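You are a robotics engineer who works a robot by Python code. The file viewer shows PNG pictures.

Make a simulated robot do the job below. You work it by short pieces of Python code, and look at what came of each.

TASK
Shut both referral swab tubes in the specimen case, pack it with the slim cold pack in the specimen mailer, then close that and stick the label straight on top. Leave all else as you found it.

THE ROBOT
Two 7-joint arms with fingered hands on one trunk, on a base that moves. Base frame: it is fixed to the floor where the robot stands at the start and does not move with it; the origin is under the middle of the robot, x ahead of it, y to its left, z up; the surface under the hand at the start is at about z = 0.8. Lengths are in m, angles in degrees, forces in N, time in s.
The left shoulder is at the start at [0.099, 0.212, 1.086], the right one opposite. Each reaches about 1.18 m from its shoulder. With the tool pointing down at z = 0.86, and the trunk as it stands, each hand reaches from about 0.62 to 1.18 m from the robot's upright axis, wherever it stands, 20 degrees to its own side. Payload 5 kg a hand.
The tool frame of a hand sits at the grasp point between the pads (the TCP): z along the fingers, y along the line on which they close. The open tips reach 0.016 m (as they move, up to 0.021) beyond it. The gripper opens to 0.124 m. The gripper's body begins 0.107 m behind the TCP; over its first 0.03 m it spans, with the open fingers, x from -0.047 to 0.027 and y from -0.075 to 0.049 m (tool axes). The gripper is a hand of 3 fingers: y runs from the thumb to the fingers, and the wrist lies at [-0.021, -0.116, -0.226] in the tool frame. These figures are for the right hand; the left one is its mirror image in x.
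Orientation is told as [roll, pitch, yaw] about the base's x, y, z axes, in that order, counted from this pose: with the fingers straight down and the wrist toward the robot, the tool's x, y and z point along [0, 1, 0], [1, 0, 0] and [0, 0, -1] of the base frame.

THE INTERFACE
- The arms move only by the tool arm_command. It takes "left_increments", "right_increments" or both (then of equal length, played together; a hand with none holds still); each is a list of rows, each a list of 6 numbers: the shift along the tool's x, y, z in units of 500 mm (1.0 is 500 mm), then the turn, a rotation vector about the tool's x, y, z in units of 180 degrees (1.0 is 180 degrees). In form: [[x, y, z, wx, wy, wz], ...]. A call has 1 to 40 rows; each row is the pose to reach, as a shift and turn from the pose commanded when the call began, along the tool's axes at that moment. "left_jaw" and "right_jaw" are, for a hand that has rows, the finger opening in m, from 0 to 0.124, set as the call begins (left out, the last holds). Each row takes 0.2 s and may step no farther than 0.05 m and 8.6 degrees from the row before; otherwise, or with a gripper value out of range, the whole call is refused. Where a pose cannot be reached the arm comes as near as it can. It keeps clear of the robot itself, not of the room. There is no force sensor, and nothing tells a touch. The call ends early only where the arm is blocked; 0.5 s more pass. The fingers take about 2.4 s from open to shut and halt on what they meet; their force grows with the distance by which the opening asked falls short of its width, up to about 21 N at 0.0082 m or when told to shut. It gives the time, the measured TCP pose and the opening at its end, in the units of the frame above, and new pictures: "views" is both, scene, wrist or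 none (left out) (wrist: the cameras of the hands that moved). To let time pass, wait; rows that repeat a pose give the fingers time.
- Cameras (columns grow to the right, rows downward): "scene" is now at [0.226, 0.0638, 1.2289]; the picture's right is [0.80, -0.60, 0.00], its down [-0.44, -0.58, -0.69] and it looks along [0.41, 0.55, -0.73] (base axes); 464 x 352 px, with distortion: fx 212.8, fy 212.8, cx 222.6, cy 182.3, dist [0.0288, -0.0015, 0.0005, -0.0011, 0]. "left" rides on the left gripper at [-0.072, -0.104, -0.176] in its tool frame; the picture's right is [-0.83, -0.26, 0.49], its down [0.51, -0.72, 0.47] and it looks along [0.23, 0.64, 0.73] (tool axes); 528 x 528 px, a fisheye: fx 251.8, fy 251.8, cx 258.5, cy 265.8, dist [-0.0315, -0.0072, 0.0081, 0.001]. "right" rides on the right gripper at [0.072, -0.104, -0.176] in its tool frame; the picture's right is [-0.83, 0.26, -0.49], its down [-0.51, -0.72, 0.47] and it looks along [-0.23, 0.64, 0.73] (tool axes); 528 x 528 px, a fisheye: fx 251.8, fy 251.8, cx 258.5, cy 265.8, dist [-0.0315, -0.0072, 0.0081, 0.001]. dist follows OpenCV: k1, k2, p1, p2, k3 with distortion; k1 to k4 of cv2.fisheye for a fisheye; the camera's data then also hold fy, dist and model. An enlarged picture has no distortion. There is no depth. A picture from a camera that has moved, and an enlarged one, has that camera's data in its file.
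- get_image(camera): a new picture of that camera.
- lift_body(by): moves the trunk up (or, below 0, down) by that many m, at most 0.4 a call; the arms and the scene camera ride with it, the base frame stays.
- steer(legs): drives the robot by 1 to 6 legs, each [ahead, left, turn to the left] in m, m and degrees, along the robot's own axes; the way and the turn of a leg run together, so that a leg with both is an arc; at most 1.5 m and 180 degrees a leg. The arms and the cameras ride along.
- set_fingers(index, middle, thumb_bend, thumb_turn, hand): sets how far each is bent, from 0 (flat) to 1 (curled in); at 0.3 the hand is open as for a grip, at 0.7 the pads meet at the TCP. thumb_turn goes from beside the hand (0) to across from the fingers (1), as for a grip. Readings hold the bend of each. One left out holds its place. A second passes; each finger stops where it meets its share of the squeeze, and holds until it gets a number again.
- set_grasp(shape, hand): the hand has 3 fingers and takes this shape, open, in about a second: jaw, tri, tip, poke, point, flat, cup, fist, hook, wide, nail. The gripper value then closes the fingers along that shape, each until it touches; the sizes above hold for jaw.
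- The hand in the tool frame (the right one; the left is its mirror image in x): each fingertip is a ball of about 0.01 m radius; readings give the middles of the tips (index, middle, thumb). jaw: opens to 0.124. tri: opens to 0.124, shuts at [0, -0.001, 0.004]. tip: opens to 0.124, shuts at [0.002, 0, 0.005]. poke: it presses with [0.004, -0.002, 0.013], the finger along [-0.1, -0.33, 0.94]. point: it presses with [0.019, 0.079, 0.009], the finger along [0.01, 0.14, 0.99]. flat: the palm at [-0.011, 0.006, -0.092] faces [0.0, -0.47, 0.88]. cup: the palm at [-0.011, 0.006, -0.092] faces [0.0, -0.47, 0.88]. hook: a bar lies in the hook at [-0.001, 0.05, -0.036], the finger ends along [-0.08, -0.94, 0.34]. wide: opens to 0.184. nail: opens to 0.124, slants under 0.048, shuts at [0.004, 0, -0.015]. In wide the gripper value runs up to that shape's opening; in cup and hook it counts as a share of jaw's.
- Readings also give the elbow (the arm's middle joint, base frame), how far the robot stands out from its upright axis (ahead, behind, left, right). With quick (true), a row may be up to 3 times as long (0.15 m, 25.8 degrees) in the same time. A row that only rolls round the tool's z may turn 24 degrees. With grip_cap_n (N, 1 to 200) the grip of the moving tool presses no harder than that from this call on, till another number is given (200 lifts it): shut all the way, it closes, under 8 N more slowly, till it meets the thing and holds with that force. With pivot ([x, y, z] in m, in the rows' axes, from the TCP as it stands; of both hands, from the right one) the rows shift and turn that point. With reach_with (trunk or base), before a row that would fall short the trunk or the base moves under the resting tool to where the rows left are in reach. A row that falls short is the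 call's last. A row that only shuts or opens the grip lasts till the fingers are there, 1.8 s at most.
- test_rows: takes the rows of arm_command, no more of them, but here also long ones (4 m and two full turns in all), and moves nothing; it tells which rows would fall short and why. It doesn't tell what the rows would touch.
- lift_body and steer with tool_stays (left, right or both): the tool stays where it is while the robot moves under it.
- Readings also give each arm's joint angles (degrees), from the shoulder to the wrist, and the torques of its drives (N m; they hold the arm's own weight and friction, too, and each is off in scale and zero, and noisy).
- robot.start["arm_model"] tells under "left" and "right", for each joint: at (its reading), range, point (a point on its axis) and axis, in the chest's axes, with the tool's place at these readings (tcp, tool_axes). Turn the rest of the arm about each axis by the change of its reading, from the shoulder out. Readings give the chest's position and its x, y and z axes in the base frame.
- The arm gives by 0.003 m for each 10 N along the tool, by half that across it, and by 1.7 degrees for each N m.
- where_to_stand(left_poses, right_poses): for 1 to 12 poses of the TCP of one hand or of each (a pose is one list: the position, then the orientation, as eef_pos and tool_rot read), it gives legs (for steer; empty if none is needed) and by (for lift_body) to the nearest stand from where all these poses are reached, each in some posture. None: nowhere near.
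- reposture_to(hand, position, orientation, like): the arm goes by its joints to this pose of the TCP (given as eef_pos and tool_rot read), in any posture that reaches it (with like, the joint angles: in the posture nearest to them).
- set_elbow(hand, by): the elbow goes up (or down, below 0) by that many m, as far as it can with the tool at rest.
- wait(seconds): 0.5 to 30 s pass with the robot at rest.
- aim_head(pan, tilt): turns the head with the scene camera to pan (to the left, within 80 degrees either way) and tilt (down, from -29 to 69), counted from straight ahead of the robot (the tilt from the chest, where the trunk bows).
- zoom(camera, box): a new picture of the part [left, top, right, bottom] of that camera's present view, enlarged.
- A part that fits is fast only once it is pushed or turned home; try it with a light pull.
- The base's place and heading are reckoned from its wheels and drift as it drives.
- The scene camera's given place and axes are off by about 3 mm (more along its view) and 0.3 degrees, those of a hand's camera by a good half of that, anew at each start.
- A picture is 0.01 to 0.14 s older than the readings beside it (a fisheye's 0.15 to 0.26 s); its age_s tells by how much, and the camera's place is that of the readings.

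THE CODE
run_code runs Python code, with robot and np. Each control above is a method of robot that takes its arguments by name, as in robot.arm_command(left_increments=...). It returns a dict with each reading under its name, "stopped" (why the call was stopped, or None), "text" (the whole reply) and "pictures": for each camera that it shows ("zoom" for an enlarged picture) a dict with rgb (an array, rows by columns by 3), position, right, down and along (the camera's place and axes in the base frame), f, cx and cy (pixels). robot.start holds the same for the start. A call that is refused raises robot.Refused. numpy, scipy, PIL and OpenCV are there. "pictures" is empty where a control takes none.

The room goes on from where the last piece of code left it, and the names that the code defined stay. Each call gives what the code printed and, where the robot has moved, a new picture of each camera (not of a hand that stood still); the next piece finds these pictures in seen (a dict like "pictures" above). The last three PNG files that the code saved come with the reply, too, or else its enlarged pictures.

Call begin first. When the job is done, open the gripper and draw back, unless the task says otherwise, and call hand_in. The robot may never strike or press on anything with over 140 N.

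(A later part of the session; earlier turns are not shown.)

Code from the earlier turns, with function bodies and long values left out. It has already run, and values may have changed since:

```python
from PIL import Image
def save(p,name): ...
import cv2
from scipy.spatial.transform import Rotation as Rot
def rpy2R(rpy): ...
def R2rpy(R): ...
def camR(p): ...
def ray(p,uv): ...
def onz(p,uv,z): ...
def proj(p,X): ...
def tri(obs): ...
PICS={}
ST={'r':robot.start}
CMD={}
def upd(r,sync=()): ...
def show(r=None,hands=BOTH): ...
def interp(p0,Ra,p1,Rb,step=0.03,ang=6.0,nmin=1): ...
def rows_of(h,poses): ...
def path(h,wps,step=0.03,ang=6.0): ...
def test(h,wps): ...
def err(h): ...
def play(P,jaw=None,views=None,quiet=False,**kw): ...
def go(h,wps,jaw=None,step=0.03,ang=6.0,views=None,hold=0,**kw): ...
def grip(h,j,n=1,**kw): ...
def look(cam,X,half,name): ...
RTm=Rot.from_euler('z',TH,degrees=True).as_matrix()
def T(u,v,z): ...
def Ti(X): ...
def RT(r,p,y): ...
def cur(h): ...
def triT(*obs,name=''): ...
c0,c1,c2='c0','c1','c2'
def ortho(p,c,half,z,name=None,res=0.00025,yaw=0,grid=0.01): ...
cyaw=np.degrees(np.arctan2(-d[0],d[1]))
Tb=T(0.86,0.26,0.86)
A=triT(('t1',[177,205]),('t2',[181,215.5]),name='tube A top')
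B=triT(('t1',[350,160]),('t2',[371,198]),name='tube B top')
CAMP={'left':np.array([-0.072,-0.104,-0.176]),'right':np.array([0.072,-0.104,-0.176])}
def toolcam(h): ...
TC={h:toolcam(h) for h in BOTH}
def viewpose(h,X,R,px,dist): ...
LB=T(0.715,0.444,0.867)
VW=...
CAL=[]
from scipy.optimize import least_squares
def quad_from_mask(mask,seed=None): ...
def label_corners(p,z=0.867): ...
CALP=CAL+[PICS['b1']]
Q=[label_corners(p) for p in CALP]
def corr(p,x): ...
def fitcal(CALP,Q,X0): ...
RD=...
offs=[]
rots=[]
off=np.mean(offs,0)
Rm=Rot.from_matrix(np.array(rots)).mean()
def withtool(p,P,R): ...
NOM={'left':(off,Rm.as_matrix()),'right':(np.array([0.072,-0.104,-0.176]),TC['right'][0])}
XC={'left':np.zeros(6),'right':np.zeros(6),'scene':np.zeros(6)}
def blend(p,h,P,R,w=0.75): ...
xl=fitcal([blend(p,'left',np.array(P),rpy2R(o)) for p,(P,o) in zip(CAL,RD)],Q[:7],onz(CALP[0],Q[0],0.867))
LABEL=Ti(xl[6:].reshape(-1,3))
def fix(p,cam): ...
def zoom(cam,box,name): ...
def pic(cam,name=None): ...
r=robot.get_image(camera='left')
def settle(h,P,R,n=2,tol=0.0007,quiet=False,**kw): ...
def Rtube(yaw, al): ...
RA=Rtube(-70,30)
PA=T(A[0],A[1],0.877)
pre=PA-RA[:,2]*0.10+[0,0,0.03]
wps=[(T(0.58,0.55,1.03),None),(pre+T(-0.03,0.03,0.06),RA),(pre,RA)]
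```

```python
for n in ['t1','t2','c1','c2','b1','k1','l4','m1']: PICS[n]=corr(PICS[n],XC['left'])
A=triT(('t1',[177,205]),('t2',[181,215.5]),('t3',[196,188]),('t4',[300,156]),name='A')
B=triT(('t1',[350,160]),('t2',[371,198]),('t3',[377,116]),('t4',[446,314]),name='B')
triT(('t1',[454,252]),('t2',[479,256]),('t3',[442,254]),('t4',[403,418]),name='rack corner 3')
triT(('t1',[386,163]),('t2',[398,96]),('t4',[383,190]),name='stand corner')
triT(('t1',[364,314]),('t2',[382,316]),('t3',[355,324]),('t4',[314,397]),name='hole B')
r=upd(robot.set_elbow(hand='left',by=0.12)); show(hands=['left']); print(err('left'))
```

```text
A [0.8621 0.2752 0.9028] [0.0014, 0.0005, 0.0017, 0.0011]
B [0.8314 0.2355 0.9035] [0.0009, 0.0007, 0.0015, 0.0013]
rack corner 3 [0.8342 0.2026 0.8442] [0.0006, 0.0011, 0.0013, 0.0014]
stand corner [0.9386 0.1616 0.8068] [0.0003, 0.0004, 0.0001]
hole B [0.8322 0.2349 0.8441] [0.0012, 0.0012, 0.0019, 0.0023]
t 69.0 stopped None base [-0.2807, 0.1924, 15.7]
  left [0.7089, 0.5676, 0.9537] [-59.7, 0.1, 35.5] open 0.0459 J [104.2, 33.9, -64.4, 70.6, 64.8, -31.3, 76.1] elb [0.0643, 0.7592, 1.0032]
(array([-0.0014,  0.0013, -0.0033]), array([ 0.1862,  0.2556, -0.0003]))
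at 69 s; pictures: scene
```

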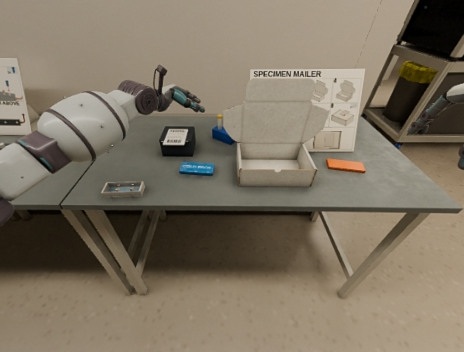

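```python
gp=np.array([0.002,0,0.004])
def tipsW(h):
    r=ST['r']; return np.array(r[h+'_eef_pos'])+np.array(r[h+'_fingertips'])@rpy2R(r[h+'_tool_rot']).T
def overlay(name,pts=(),balls=(),lines=(),out=None):
    p=PICS[name]; im=np.asarray(p['rgb']).astype(np.uint8).copy()
    for X in pts:
        u=proj(p,X); cv2.drawMarker(im,(int(round(u[0])),int(round(u[1]))),(255,0,0),cv2.MARKER_CROSS,11,1)
    for X in balls:
        d=X-p['position']; dn=d/np.linalg.norm(d); a=np.cross(dn,[0,0,1.]); a/=np.linalg.norm(a); b=np.cross(dn,a); t=np.linspace(0,6.283,50)[:,None]
        cv2.polylines(im,[proj(p,X+0.01*(np.cos(t)*a+np.sin(t)*b)).round().astype(np.int32)],True,(0,255,0),1)
    for L in lines: cv2.polylines(im,[proj(p,L).round().astype(np.int32)],False,(0,255,255),1)
    Image.fromarray(im).save((out or name)+'.png')
PA=T(A[0],A[1],0.877)-RA@gp
go('left',[(PA-RA[:,2]*0.05+[0,0,0.005],RA)],step=0.015,hold=1); settle('left',PA-RA[:,2]*0.05+[0,0,0.005],RA); show(hands=['left'])
look('left',T(*A)-[0,0,0.01],0.05,'t5'); overlay('t5',pts=[T(*A),T(*B)],balls=tipsW('left'))
look('scene',T(*A)-[0,0,0.01],0.09,'t6'); overlay('t6',pts=[T(*A),T(*B)],balls=tipsW('left'))
```

```text
left at [0.7325, 0.534, 0.9045] [-59.7, 0.1, 35.5] open 0.0459 err mm [ 1.9  1.1 -6.2] deg [ 0.2  0.3 -0. ]
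left settled err mm [ 0.6  0.4 -0.7] deg [-0.2 -0.  -0.4]
t 72.1 stopped None base [-0.2807, 0.1924, 15.7]
  left [0.7311, 0.5334, 0.91] [-60.2, 0.1, 35.1] open 0.0459 J [101.8, 29.2, -64.9, 66.1, 62.4, -27.8, 75.9] elb [0.0848, 0.7265, 0.9874]
at 72 s; pictures: scene, left, t5.png, t6.png
```

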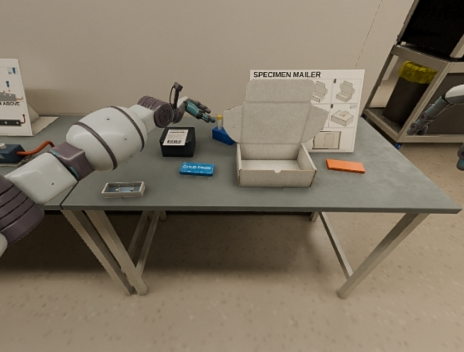

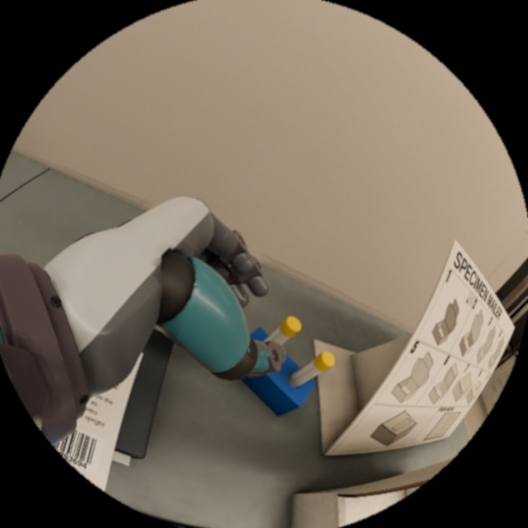

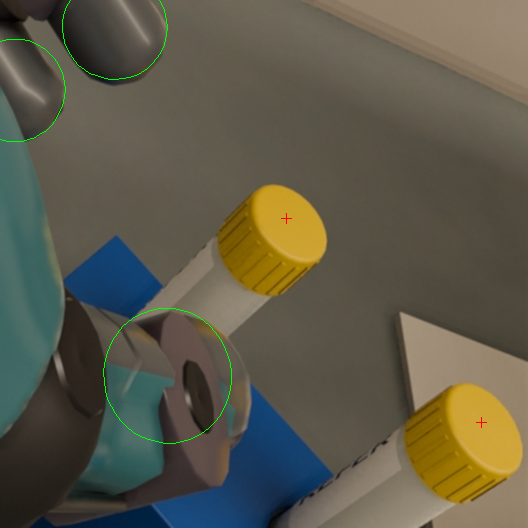

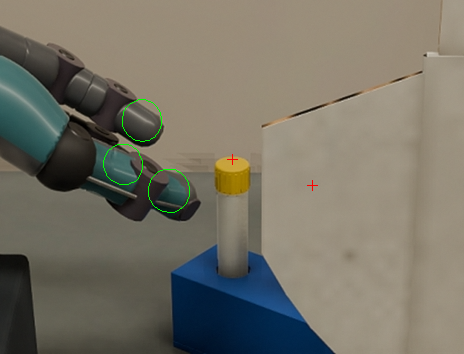

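```python
def rel(h,d,R=None,**kw):
    p0,Ra=CMD[h]; return go(h,[(p0+np.array(d),Ra if R is None else R)],**kw)
def goto(h,P,R,**kw):
    """move by the difference from the measured pose, so the standing error is carried along"""
    r=ST['r']; e=P-np.array(r[h+'_eef_pos']); eR=R@rpy2R(r[h+'_tool_rot']).T; p0,Ra=CMD[h]
    return go(h,[(p0+e,eR@Ra)],**kw)
goto('left',PA-RA[:,2]*0.015+[0,0,0.001],RA,jaw=0.036,step=0.01,quiet=True); settle('left',PA-RA[:,2]*0.015+[0,0,0.001],RA)
goto('left',PA,RA,step=0.005,quiet=True); settle('left',PA,RA)
look('left',T(*A)-[0,0,0.02],0.05,'t5'); overlay('t5',pts=[T(*A),T(*B)],balls=tipsW('left'))
look('scene',T(*A)-[0,0,0.02],0.08,'t6'); overlay('t6',pts=[T(*A),T(*B)],balls=tipsW('left'))
```

```text
left settled err mm [ 1.1  1.9 -0.1] deg [-0.1  0.   0.1]
left settled err mm [-0.3 -0.4  2. ] deg [0.  0.  0.1]
at 77 s; pictures: scene, left, t5.png, t6.png
```

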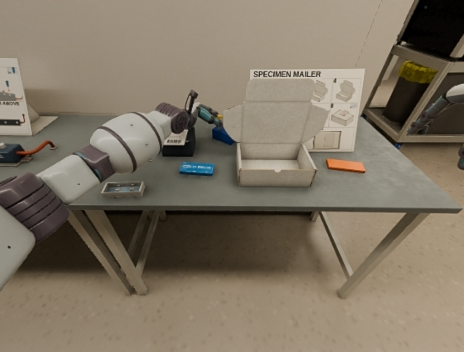

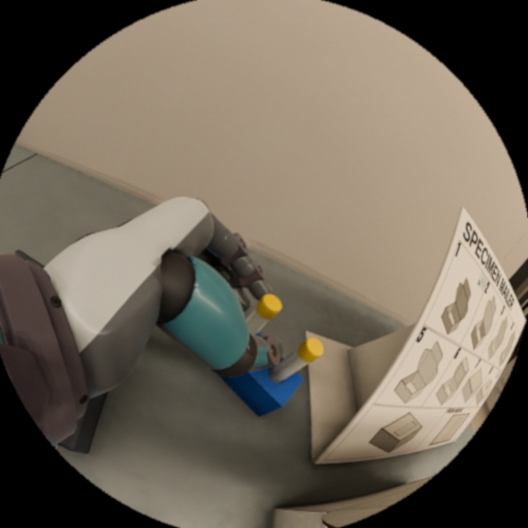

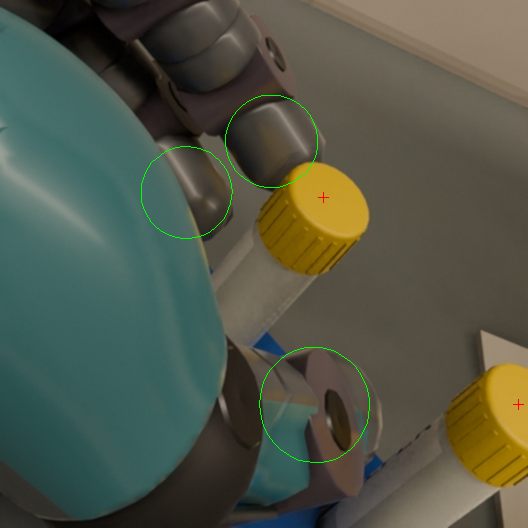

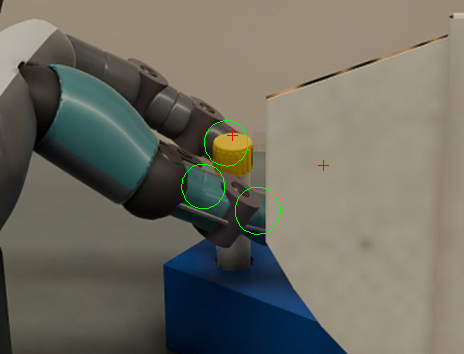

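```python
rel('left',[0,0,-0.002])
r=grip('left',0.0,3,grip_cap_n=10); print(r['left_fingertips'],r['left_bend'])
look('left',T(*A)-[0,0,0.02],0.05,'t5'); overlay('t5',pts=[T(*A),T(*B)],balls=tipsW('left'))
look('scene',T(*A)-[0,0,0.02],0.08,'t6');
```

```text
left at [0.7555, 0.4959, 0.8804] [-60.0, 0.0, 35.6] open 0.0357 err mm [ 1.2  0.2 -2.2] deg [ 0.3  0.2 -0.2]
left at [0.7554, 0.496, 0.8804] [-60.0, 0.0, 35.6] open 0.0093 err mm [ 1.1  0.3 -2.2] deg [ 0.3  0.2 -0.2]
[[-0.0094, 0.0089, 0.0042], [0.0158, 0.0151, 0.0052], [0.0008, -0.0158, 0.0027]] [0.7, 0.67, 0.66, 1.0]
at 79 s; pictures: scene, left, t5.png, t6.png
```

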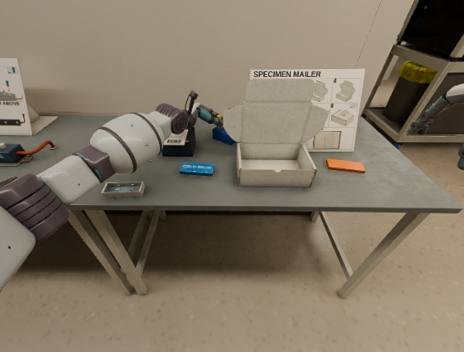

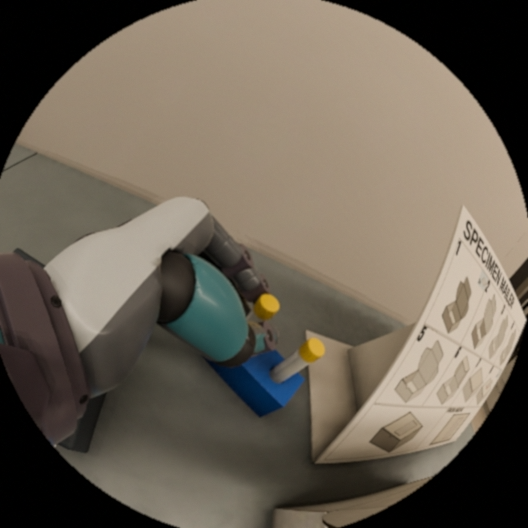

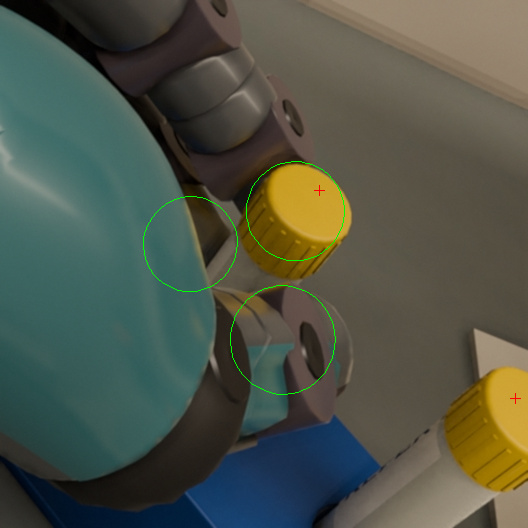

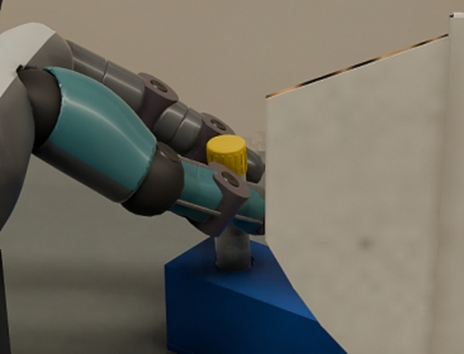

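```python
r=rel('left',[0,0,0.022],step=0.004); print(r['left_fingertips'],r['left_bend'])
look('left',T(*A),0.05,'t5')
look('scene',T(*A)-[0,0,0.02],0.08,'t6');
```

```text
left at [0.7546, 0.4975, 0.9032] [-60.0, 0.0, 35.6] open 0.0092 err mm [ 0.3  1.8 -1.4] deg [ 0.3  0.2 -0.2]
[[-0.0094, 0.0089, 0.0042], [0.0158, 0.0151, 0.0052], [0.0008, -0.0158, 0.0027]] [0.7, 0.67, 0.66, 1.0]
at 81 s; pictures: scene, left, t5.png, t6.png
```

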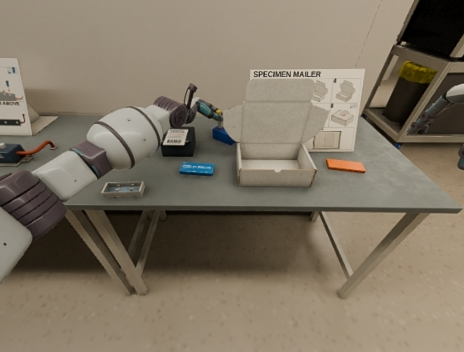

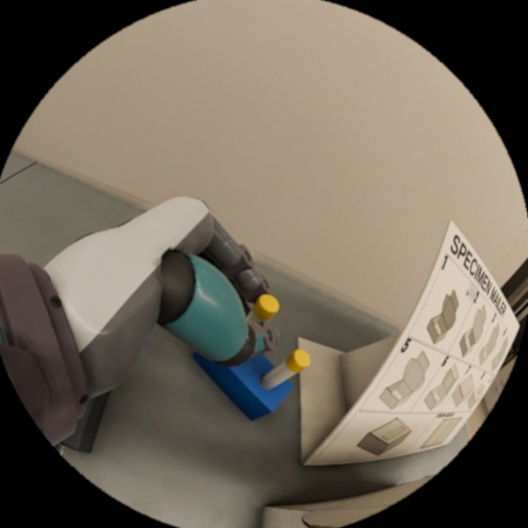

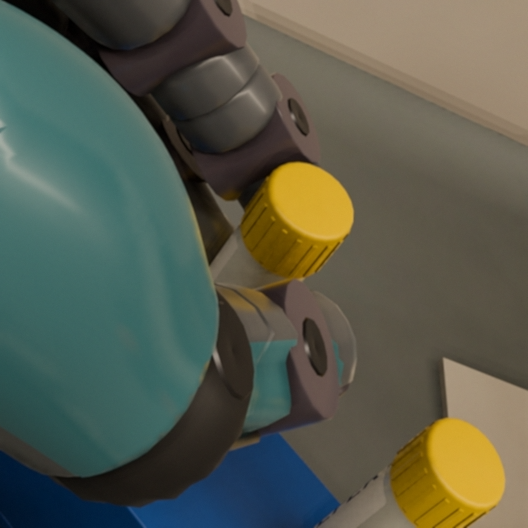

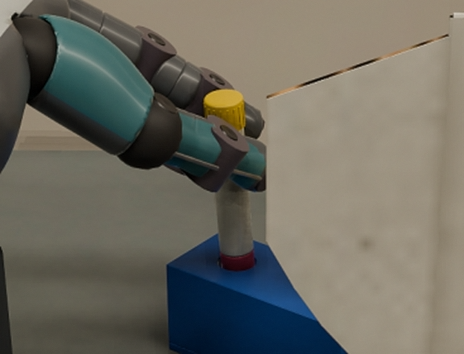

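```python
r=rel('left',[0,0,0.03],step=0.004); print(r['left_fingertips'],r['left_bend'])
r=rel('left',[0,0,0.03],step=0.006); print(r['left_fingertips'],r['left_bend'])
look('left',T(*A)+[0,0,0.06],0.05,'t5')
look('scene',T(*A)+[0,0,0.03],0.09,'t6');
```

```text
left at [0.7549, 0.4974, 0.9316] [-60.0, 0.1, 35.6] open 0.0094 err mm [ 0.6  1.7 -3. ] deg [ 0.3  0.3 -0.2]
[[-0.0077, 0.0091, 0.004], [0.0148, 0.0144, 0.0045], [0.0008, -0.0158, 0.0027]] [0.7, 0.67, 0.66, 1.0]
left at [0.7544, 0.4952, 0.9605] [-60.0, 0.1, 35.6] open 0.0105 err mm [ 0.1 -0.5 -4.1] deg [ 0.3  0.3 -0.2]
[[-0.0091, 0.0088, 0.0037], [0.0146, 0.0138, 0.0043], [-0.0011, -0.0164, 0.0036]] [0.7, 0.68, 0.66, 1.0]
at 84 s; pictures: scene, left, t5.png, t6.png
```

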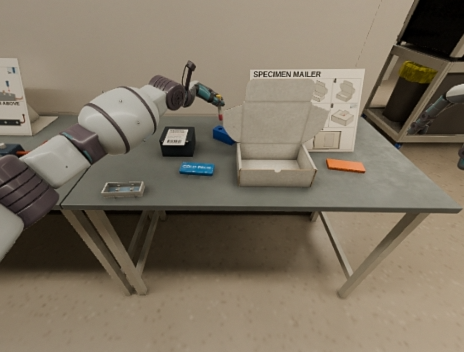

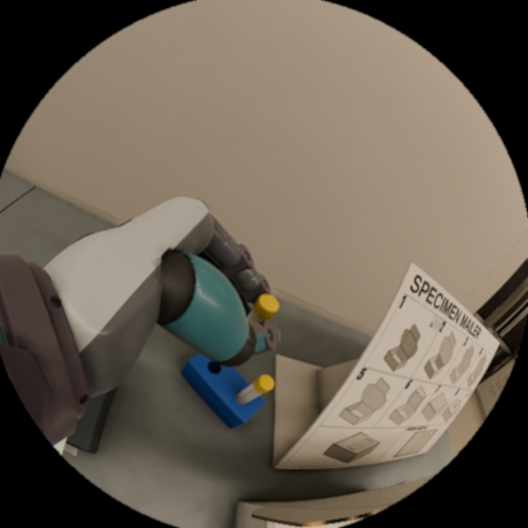

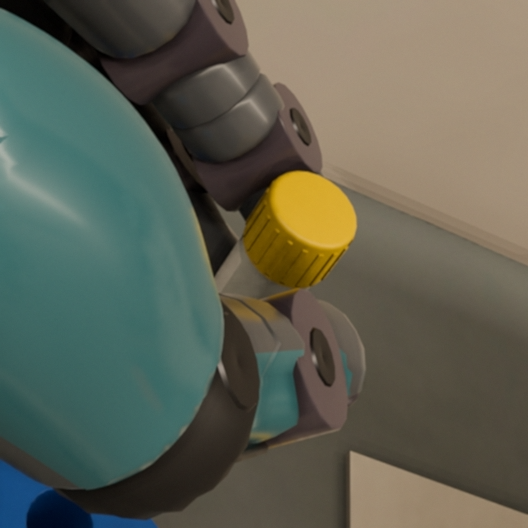

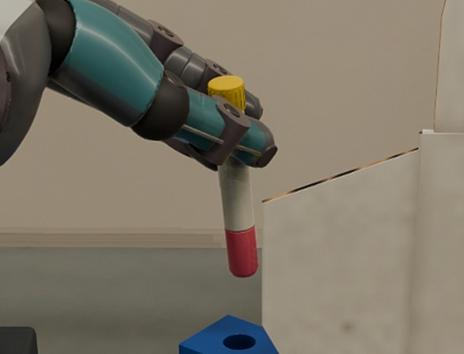

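```python
PICS['ta0']=PICS['t6']; TOOL={'ta0':(np.array(ST['r']['left_eef_pos']),rpy2R(ST['r']['left_tool_rot']))}
def snap(cam,X,half,name,h='left'):
    p=look(cam,X,half,name); TOOL[name]=(np.array(ST['r'][h+'_eef_pos']),rpy2R(ST['r'][h+'_tool_rot'])); return p
Rp=RT(15,0,cyaw)
print('tool z',Ti(Rp[:,2]),'x',Ti(Rp[:,0]))
wps=[(T(0.82,0.36,1.02),None),(T(0.56,0.55,1.0),Rp),(T(0.52,0.55,0.93),Rp)]
print(test('left',wps+[(T(0.52,0.55,0.84),Rp)]))
go('left',wps,step=0.025,ang=5,hold=1); show(hands=['left'])
snap('scene',T(0.52,0.57,0.90),0.1,'ta1'); snap('left',T(0.52,0.56,0.92),0.06,'ta2')
```

```text
tool z [-0.0147  0.2584 -0.9659] x [-0.0548  0.9644  0.2588]
every row is in reach
left fingertips at the last pose, as now bent (base frame): [[0.366, 0.666, 0.833], [0.363, 0.69, 0.839], [0.34, 0.665, 0.836]]
left at [0.3556, 0.6706, 0.9279] [15.0, 0.1, 18.7] open 0.0098 err mm [ 1.5  1.6 -2.1] deg [-0.   0.1 -0. ]
t 89.8 stopped None base [-0.2807, 0.1924, 15.7]
  left [0.3556, 0.6706, 0.9279] [15.0, 0.1, 18.7] open 0.0098 J [119.7, 58.8, -82.8, 117.3, 50.9, -87.2, 55.9] elb [-0.0909, 0.8734, 1.1176]
at 90 s; pictures: scene, left, ta1.png, ta2.png
```

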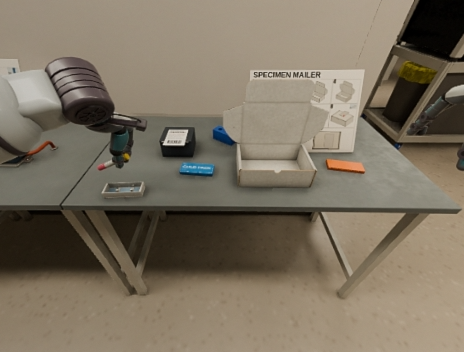

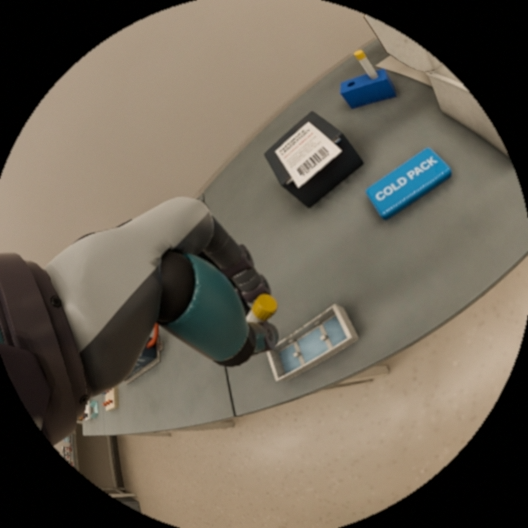

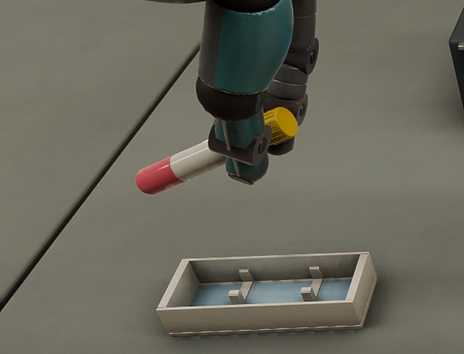

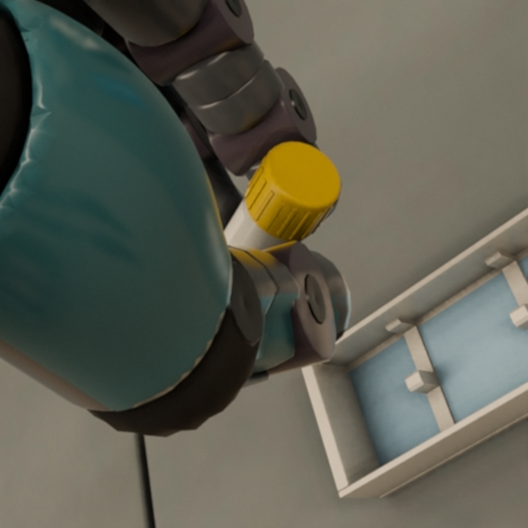

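```python
look('scene',T(0.74,0.44,0.874),0.09,'sl')
go('left',[(T(0.52,0.55,0.93),RT(15,0,45))],hold=1)
snap('scene',T(0.50,0.57,0.91),0.08,'ta3')
go('left',[(T(0.52,0.55,0.93),RT(15,0,-35))],hold=1)
snap('scene',T(0.53,0.57,0.91),0.08,'ta4')
go('left',[(T(0.52,0.55,0.93),Rp)],hold=1)
```

```text
left at [0.3547, 0.6711, 0.9283] [15.3, -0.3, 60.5] open 0.0096 err mm [ 0.6  2.1 -1.7] deg [0.4 0.1 0. ]
left at [0.3549, 0.6714, 0.9291] [15.5, 0.3, -19.6] open 0.0104 err mm [ 0.8  2.4 -0.9] deg [ 0.6  0.1 -0.1]
left at [0.3529, 0.6707, 0.9299] [15.2, 0.0, 18.7] open 0.0089 err mm [-1.2  1.7 -0.1] deg [ 0.2  0.1 -0. ]
at 97 s; pictures: scene, sl.png, ta3.png, ta4.png
```

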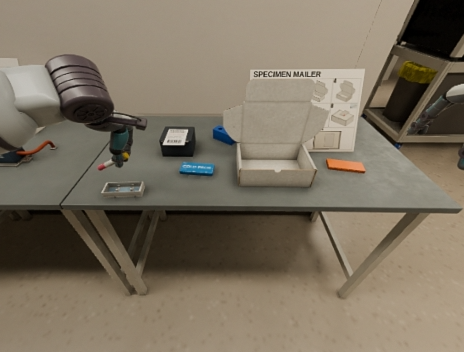

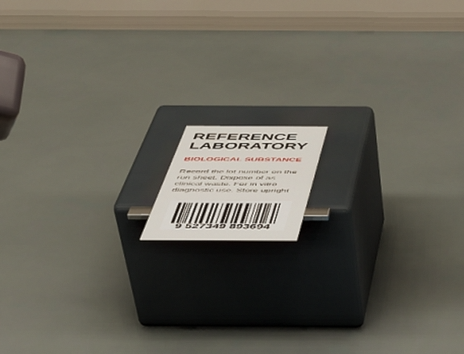

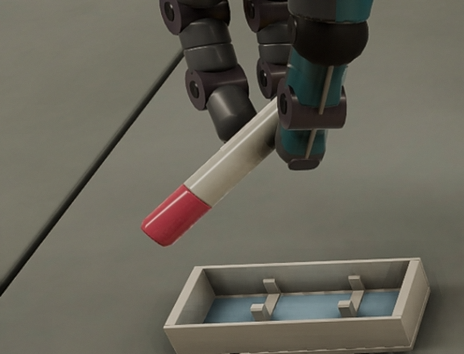

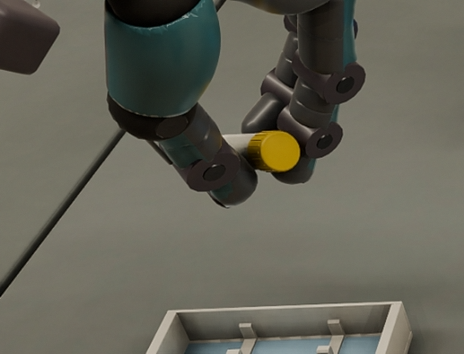

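```python
BL=triT((c1,[55,287]),(c2,[59.5,318]),('ta2',[303,368]),name='BL')
BR=triT((c1,[385.5,80]),(c2,[396,93.5]),name='BR')
FR=triT((c1,[472.5,201]),(c2,[506,177]),name='FR')
FL=triT((c1,[107,418]),(c2,[128,417]),('ta2',[339,496]),name='FL')
triT((c1,[141,436]),(c2,[152,451]),name='front left bot')
for n,uv in [(c1,[55,287]),(c2,[59.5,318]),('ta2',[303,368])]: print(n,Ti(onz(PICS[n],uv,0.8235)))
ql=label_corners(PICS['sl'],0.874)
obs=[(PICS['sl'],ql,LABEL@RTm.T),(PICS['c0'],np.array([[103.5,130],[378,119.5],[355,193],[67,204.5]]),np.array([BL,BR,FR,FL])@RTm.T),(PICS['t0'],np.array([[197.5,90]]),T(*A)[None])]
def res(x): return np.r_[np.concatenate([((proj(corr(p,x),X)-q)/p['f']*0.8/0.0008).ravel() for p,q,X in obs]),x[:3]/np.radians(0.3),x[3:]/0.003]
s=least_squares(res,np.zeros(6)); print(np.degrees(s.x[:3]),s.x[3:]*1000,(s.fun*0.8).round(1)); XC['scene']=s.x
def intool(n,x=None):
    p=PICS[n]; 
    if x is not None: p=corr(p,x)
    P,R=TOOL[n]; q=dict(p); q['position']=R.T@(p['position']-P); q['right'],q['down'],q['along']=(R.T@camR(p)).T; return q
xs=XC['scene']
cap,e=tri([(intool('ta0',xs),[226,83]),(intool('ta1',xs),[287,121]),(intool('ta2'),[307,174]),(intool('ta4',xs),[281,152])]); print('cap',cap,e)
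red,e=tri([(intool('ta0',xs),[240,230]),(intool('ta1',xs),[179,169]),(intool('ta3',xs),[198,197])]); print('red line',red,e)
bot,e=tri([(intool('ta0',xs),[243.5,272]),(intool('ta1',xs),[143,184]),(intool('ta3',xs),[153,235])]); print('bot',bot,e,np.linalg.norm(bot-cap),(bot-cap)/np.linalg.norm(bot-cap))
```

```text
BL [0.533  0.6348 0.8241] [0.0016, 0.0006, 0.001]
BR [0.5382 0.5198 0.8275] [0.0011, 0.0011]
FR [0.4938 0.5173 0.8272] [0.0015, 0.0015]
FL [0.4889 0.6324 0.8236] [0.001, 0.0013, 0.0006]
front left bot [0.487  0.6315 0.8046] [0.0011, 0.0011]
c1 [0.5344 0.6365 0.8235]
c2 [0.5333 0.6342 0.8235]
ta2 [0.5325 0.6341 0.8235]
[0.0592 0.1999 0.0819] [-4.433  1.189 -4.53 ] [ 0.4  1.1  0.5 -0.4 -0.2  0.1 -0.   0.8  0.7  0.9 -1.2 -1.  -1.5 -1.1  0.6  0.6  1.  -1.1  0.2  0.5  0.2 -1.2  0.3 -1.2]
cap [-0.0173 -0.0015 -0.0152] [0.0008, 0.0012, 0.0015, 0.0013]
red line [ 0.0422 -0.0057  0.0274] [0.0016, 0.0014, 0.0004]
bot [ 0.0619 -0.0059  0.0415] [0.002, 0.0019, 0.0005] 0.09751738546505637 [ 0.8129 -0.0454  0.5806]
at 97 s; pictures: none, as the robot has not moved
```

```python
CC=np.array([0.515,0.5755,0.823]); cyaw=3.1
def C(du,dv,z):
    c,s=np.cos(np.radians(cyaw)),np.sin(np.radians(cyaw)); return T(CC[0]+c*du-s*dv,CC[1]+s*du+c*dv,z)
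def Ci(X):
    X=Ti(X); c,s=np.cos(np.radians(cyaw)),np.sin(np.radians(cyaw)); d=X[...,:2]-CC[:2]; return np.stack([c*d[...,0]+s*d[...,1],-s*d[...,0]+c*d[...,1],X[...,2]],-1)
def align(R,a,target):
    v=R@a; ax=np.cross(v,target); return Rot.from_rotvec(ax/np.linalg.norm(ax)*np.arctan2(np.linalg.norm(ax),v@target)).as_matrix()@R
def tubepose(cap,bot,du,zb,th=12,dv=0.0495):
    a=(bot-cap)/np.linalg.norm(bot-cap); t=(C(0,np.cos(np.radians(th)),-np.sin(np.radians(th)))-C(0,0,0))
    R=align(RT(20,0,cyaw),a,t); return C(du,dv,zb)-R@bot,R
bot=bot+0.001*np.array([0.81,0,0.58])
P,R=tubepose(cap,bot,-0.0104,0.826); print(R2rpy(RTm.T@R),'tips',Ci(P+np.array(ST['r']['left_fingertips'])@R.T),'cap',Ci(P+R@cap))
goto('left',P+[0,0,0.025],R,step=0.015,quiet=True); settle('left',P+[0,0,0.025],R)
def caseline(z=None):
    z=CC[2] if z is None else z
    return [np.array([C(a*0.0224,b*0.058,z) for a,b in [(1,1),(1,-1),(-1,-1),(-1,1),(1,1)]])]
def held(h,X):
    r=ST['r']; return np.array(r[h+'_eef_pos'])+np.array(X)@rpy2R(r[h+'_tool_rot']).T
def check(n1='q1',n2='q2'):
    look('scene',C(0,0,0.835),0.08,n1); overlay(n1,pts=held('left',[cap,bot]),lines=caseline())
    look('left',C(0,-0.01,0.835),0.06,n2); overlay(n2,pts=held('left',[cap,bot]),lines=caseline())
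check()
```

```text
[23.5472 -0.4578  0.5627] tips [[ 0.0008 -0.0307  0.8319]
 [ 0.007  -0.01    0.8412]
 [-0.0239 -0.0228  0.8361]] cap [-0.0104 -0.0469  0.8465]
left settled err mm [ 0.2 -0.1  2.3] deg [ 0.1 -0.3  0.4]
at 100 s; pictures: scene, left, q1.png, q2.png
```

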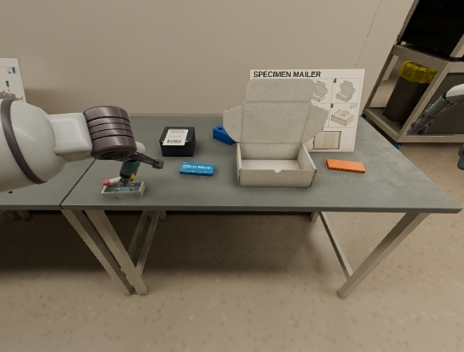

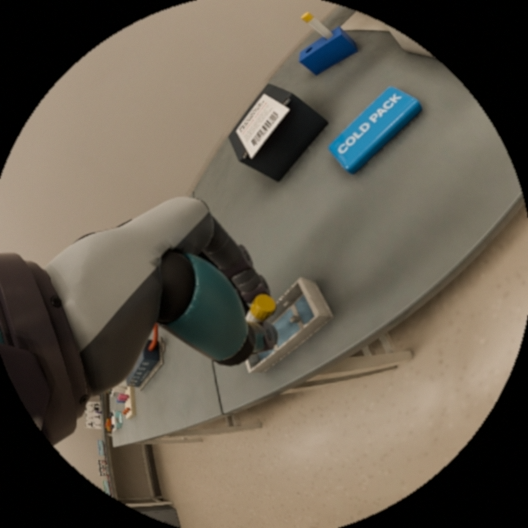

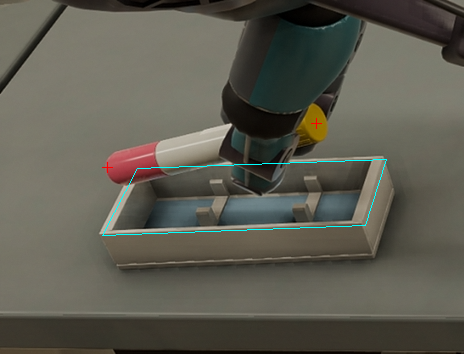

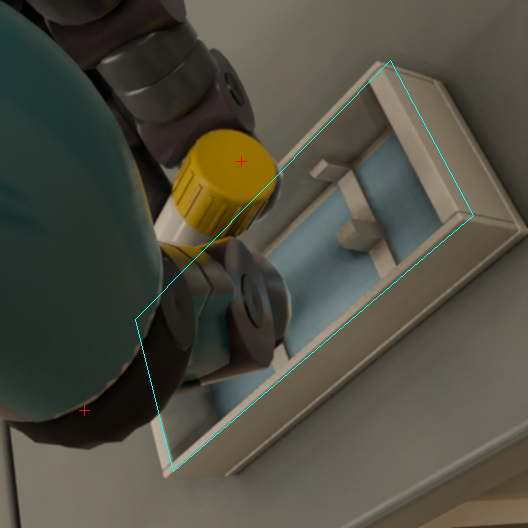

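```python
CC=np.array([0.5148,0.577,0.8235])
P,R=tubepose(cap,bot,-0.0104,0.826,dv=0.0485)
goto('left',P+[0,0,0.012],R,step=0.005,quiet=True); settle('left',P+[0,0,0.012],R)
goto('left',P+[0,0,0.001],R,step=0.004,quiet=True); settle('left',P+[0,0,0.001],R,n=1)
check()
```

```text
left settled err mm [ 1.3  0.1 -0.8] deg [-0.2  0.1 -0.2]
left settled err mm [-0.2  3.4  1.8] deg [-0.1  0.  -0.2]
at 104 s; pictures: scene, left, q1.png, q2.png
```

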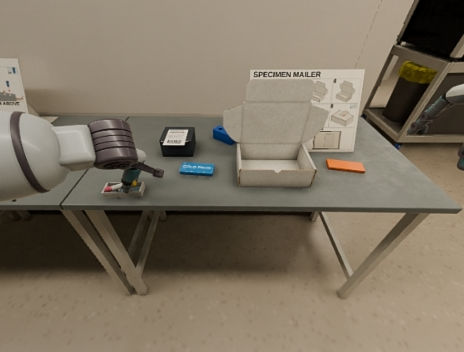

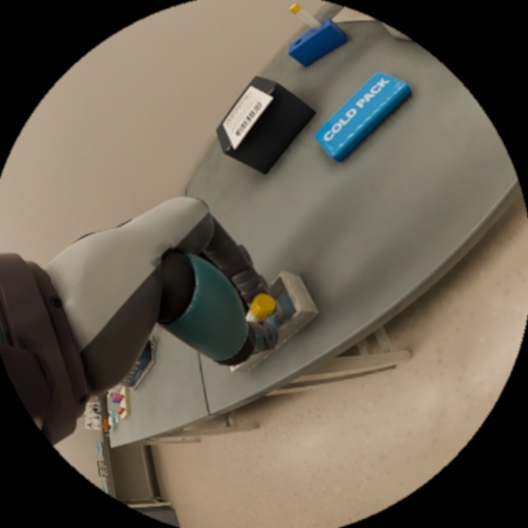

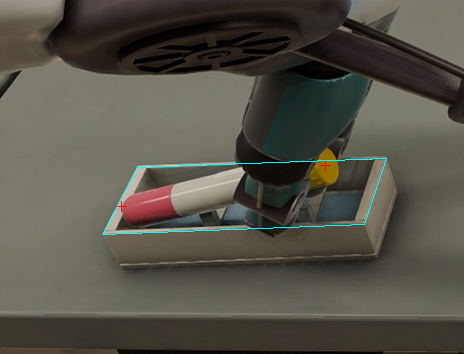

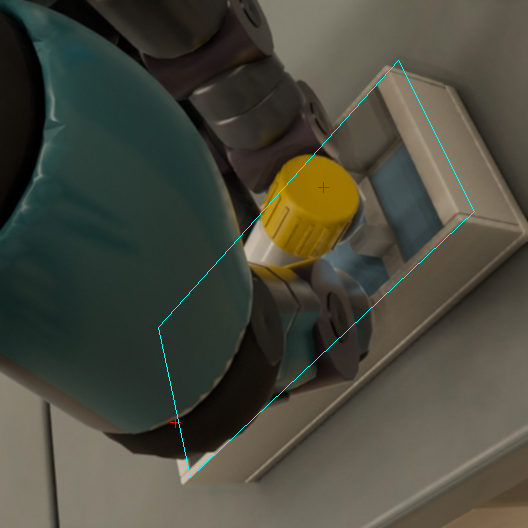

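```python
def turn_about(h,piv,axis,deg,shift=(0,0,0),n=4,**kw):
    p0,Ra=CMD[h]; ps=[]
    for k in range(1,n+1):
        Q=Rot.from_rotvec(np.array(axis)*np.radians(deg)*k/n).as_matrix(); ps.append((piv+Q@(p0-piv)+np.array(shift)*k/n,Q@Ra))
    return play({h:ps},**kw)
U=C(1,0,0)-C(0,0,0); V=C(0,1,0)-C(0,0,0)
rel('left',-0.0015*V)
r=turn_about('left',tipsW('left')[2],U,-8); print(Ci(held('left',[cap,bot])),Ci(tipsW('left')))
check()
```

```text
left at [0.3446, 0.6654, 0.8407] [23.5, -0.3, 15.9] open 0.009 err mm [ 2.8  0.3 -2.5] deg [ 0.   0.1 -0.3]
left at [0.3427, 0.6681, 0.842] [15.9, -0.7, 16.0] open 0.009 err mm [ 1.1  2.3 -1.3] deg [ 0.4  0.1 -0.2]
[[-0.0099 -0.0452  0.8518]
 [-0.0097  0.0476  0.8187]] [[ 0.0015 -0.0312  0.8353]
 [ 0.0073 -0.0088  0.843 ]
 [-0.022  -0.0231  0.8388]]
at 106 s; pictures: scene, left, q1.png, q2.png
```

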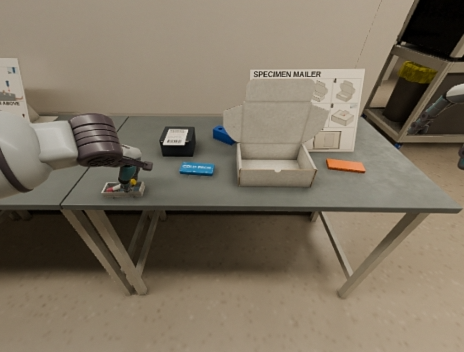

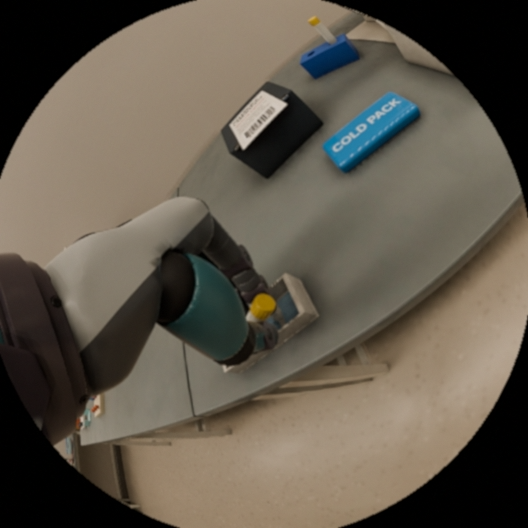

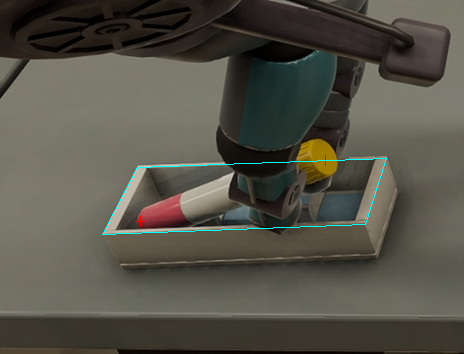

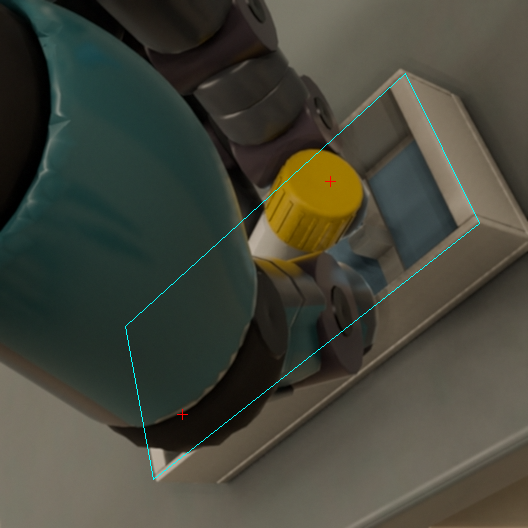

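```python
r=rel('left',0.003*V-0.0005*U,hold=1); print(Ci(held('left',[cap,bot])))
r=grip('left',0.030,3)
look('scene',C(0,0,0.835),0.08,'q0')
rel('left',[0,0,0.06],step=0.01)
look('scene',C(0,0,0.82),0.08,'q1'); look('left',C(0,0,0.82),0.07,'q2')
```

```text
left at [0.3416, 0.6705, 0.8418] [15.9, -0.7, 16.0] open 0.009 err mm [ 1.5  2.  -1.5] deg [ 0.4  0.1 -0.2]
[[-0.0102 -0.0425  0.8516]
 [-0.01    0.0502  0.8185]]
left at [0.3415, 0.6705, 0.842] [15.9, -0.7, 16.0] open 0.0299 err mm [ 1.4  2.  -1.3] deg [ 0.4  0.1 -0.2]
left at [0.3409, 0.6682, 0.9021] [15.9, -0.7, 16.0] open 0.0299 err mm [ 0.8 -0.3 -1.2] deg [ 0.4  0.1 -0.2]
at 110 s; pictures: scene, left, q0.png, q1.png, q2.png
```

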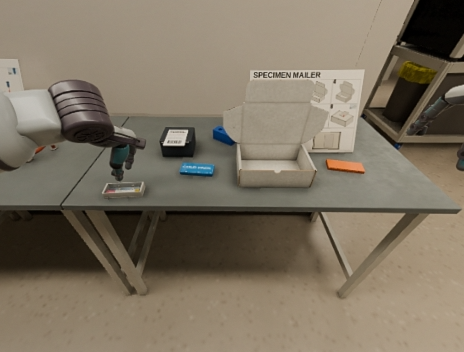

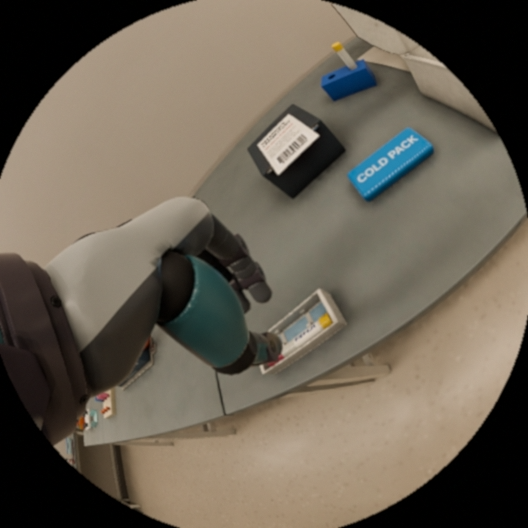

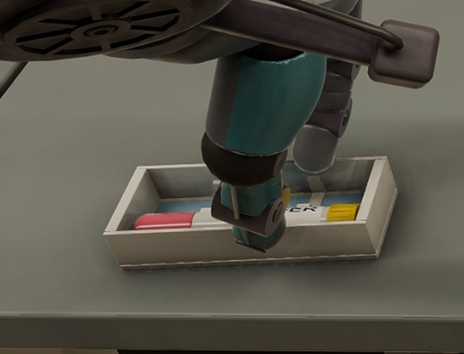

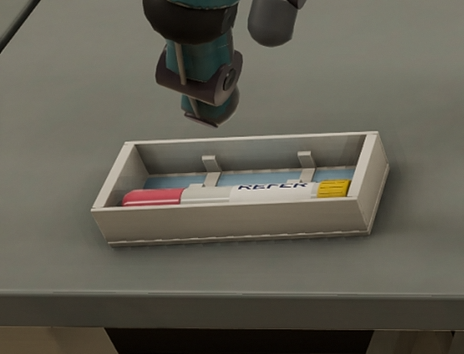

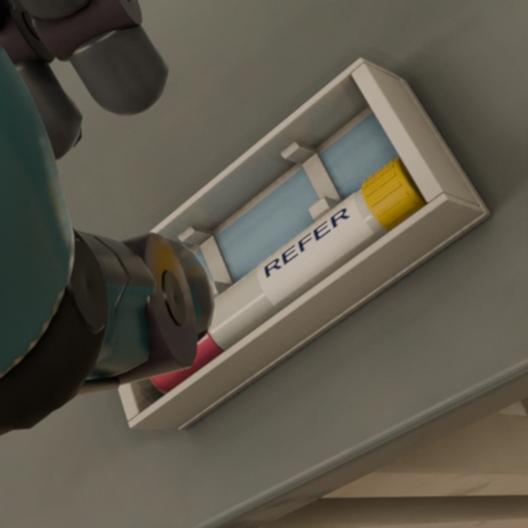

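```python
look('left',T(*B)-[0,0,0.02],0.06,'u0')
RB=Rtube(-75,30); PB=T(B[0],B[1],0.877)-RB@gp
pre=PB-RB[:,2]*0.10+[0,0,0.03]
wps=[(T(0.54,0.55,1.0),None),(pre+T(-0.01,0.04,0.06),RB),(pre,RB)]
print(test('left',wps))
go('left',wps,jaw=0.04,hold=1); show(hands=['left'])
look('left',T(*B)-[0,0,0.02],0.05,'u1')
```

```text
every row is in reach
left fingertips at the last pose, as now bent (base frame): [[0.719, 0.532, 0.963], [0.713, 0.543, 0.943], [0.673, 0.51, 0.956]]
left at [0.6944, 0.5237, 0.9588] [-59.9, 0.1, 30.4] open 0.0394 err mm [ 1.4 -2.2 -1.9] deg [ 0.   0.1 -0.1]
t 114.5 stopped None base [-0.2808, 0.1924, 15.7]
  left [0.6944, 0.5237, 0.9588] [-59.9, 0.1, 30.4] open 0.0394 J [108.1, 34.9, -72.5, 73.5, 71.4, -28.0, 75.1] elb [0.0676, 0.7627, 1.0304]
at 115 s; pictures: scene, left, u0.png, u1.png
```

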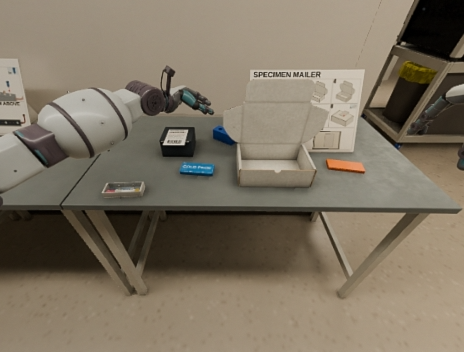

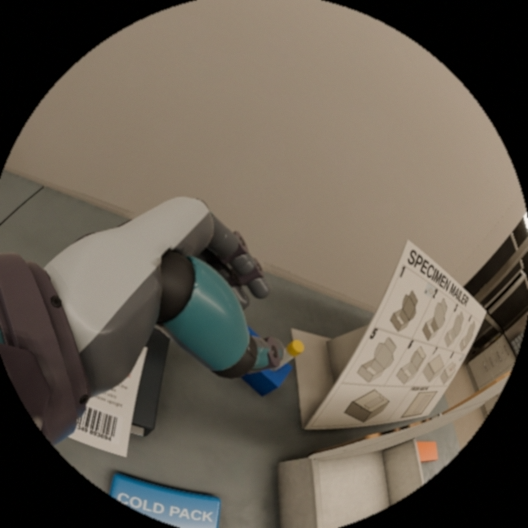

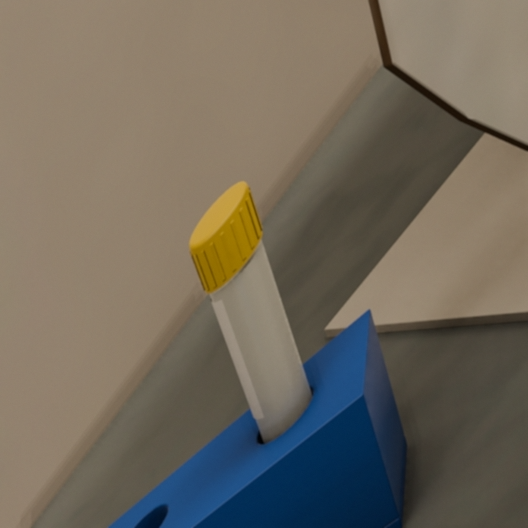

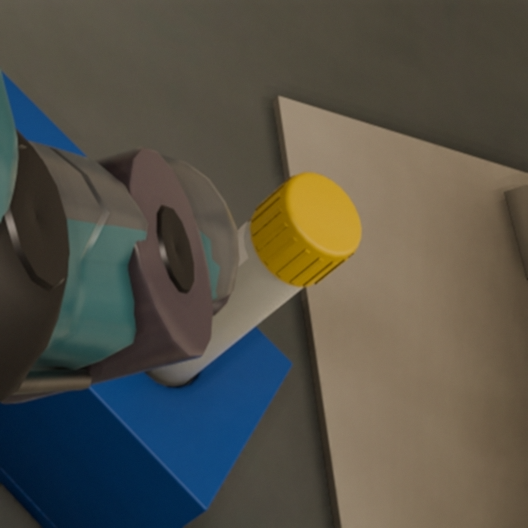

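```python
B2=triT(('u0',[219,215]),('u1',[323,215]),name='B'); print(B, Ti(onz(PICS['u1'],[323,215],0.902)))
hB=np.array([RB[0,2],RB[1,2],0]); hB/=np.linalg.norm(hB)
PB=T(B[0],B[1],0.877)-RB@gp-0.002*hB
goto('left',PB-RB[:,2]*0.04+[0,0,0.004],RB,step=0.012,quiet=True); settle('left',PB-RB[:,2]*0.04+[0,0,0.004],RB,n=1)
look('scene',T(0.72,0.29,0.97),0.12,'u2')
goto('left',PB,RB,step=0.006,quiet=True); settle('left',PB,RB)
look('left',T(*B)-[0,0,0.02],0.05,'t5'); overlay('t5',pts=[T(*B)],balls=tipsW('left'))
```

```text
B [0.8282 0.234  0.9041] [0.0001, 0.0001]
[0.8314 0.2355 0.9035] [0.8297 0.2323 0.902 ]
left settled err mm [-3.4  0.2  0.1] deg [-0.1  0.   0.2]
left settled err mm [-0.7  3.1  0.2] deg [ 0.3  0.2 -0.3]
at 120 s; pictures: scene, left, u2.png, t5.png
```

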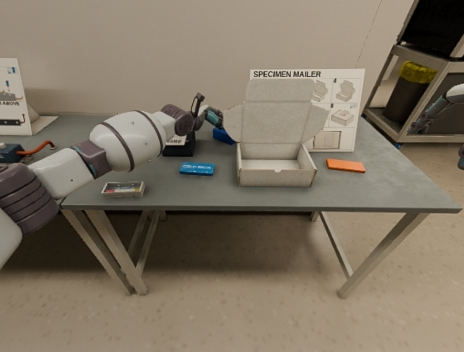

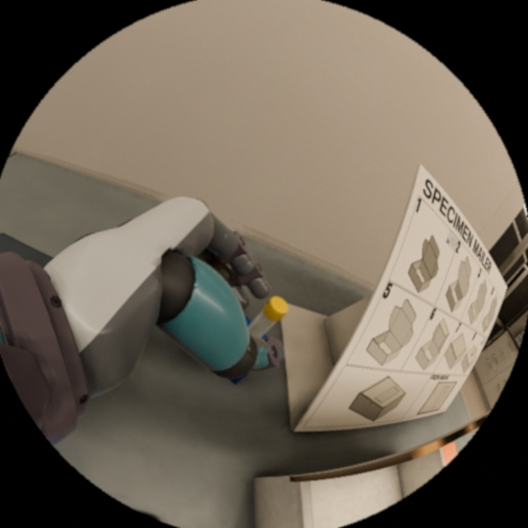

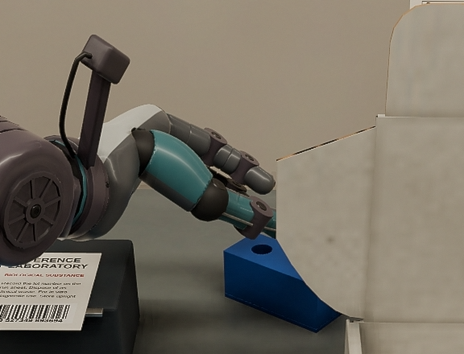

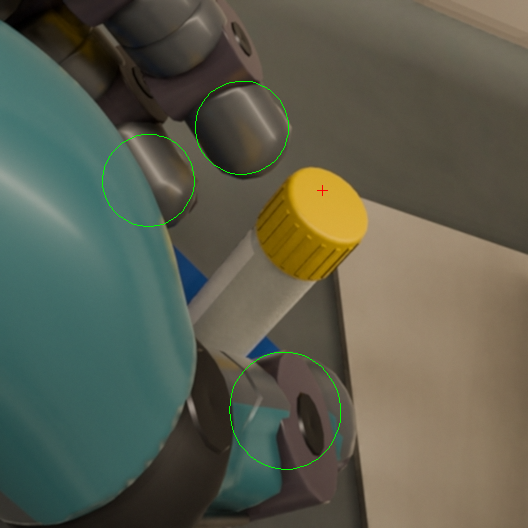

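```python
rel('left',0.003*hB+[0,0,-0.001],hold=1); print(Ti(np.array(ST['r']['left_eef_pos'])-PB))
look('left',T(*B)-[0,0,0.02],0.05,'t4'); overlay('t4',pts=[T(*B)],balls=tipsW('left'))
```

```text
left at [0.7367, 0.4532, 0.8793] [-59.6, 0.0, 30.2] open 0.0394 err mm [ 0.6  1.4 -3.6] deg [ 0.3  0.3 -0.1]
[ 0.0008 -0.     -0.0014]
at 121 s; pictures: scene, t4.png
```

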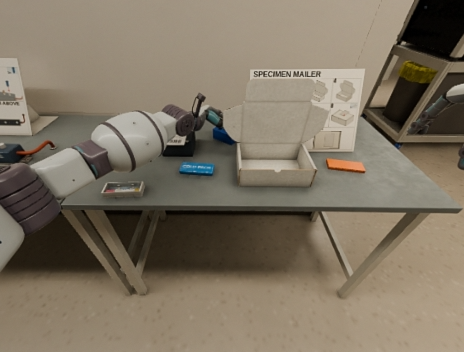

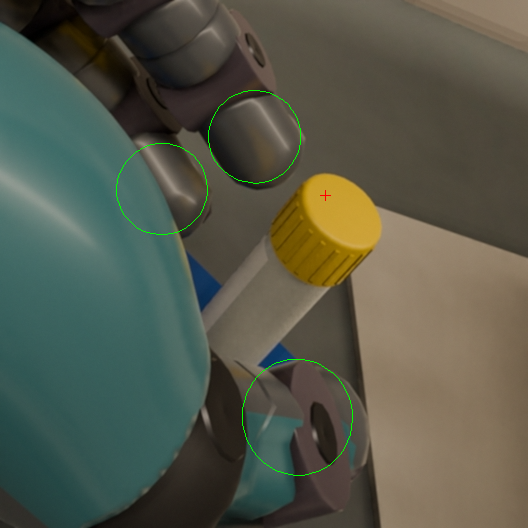

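```python
rel('left',0.0035*hB,hold=1); print(Ti(np.array(ST['r']['left_eef_pos'])-PB))
look('left',T(*B)-[0,0,0.02],0.05,'t4'); overlay('t4',pts=[T(*B)],balls=tipsW('left'))
```

```text
left at [0.7392, 0.4489, 0.8798] [-59.6, 0.0, 30.2] open 0.0394 err mm [ 1.3  0.1 -3.1] deg [ 0.3  0.3 -0.1]
[ 0.0021 -0.0048 -0.0009]
at 121 s; pictures: scene, left, t4.png
```

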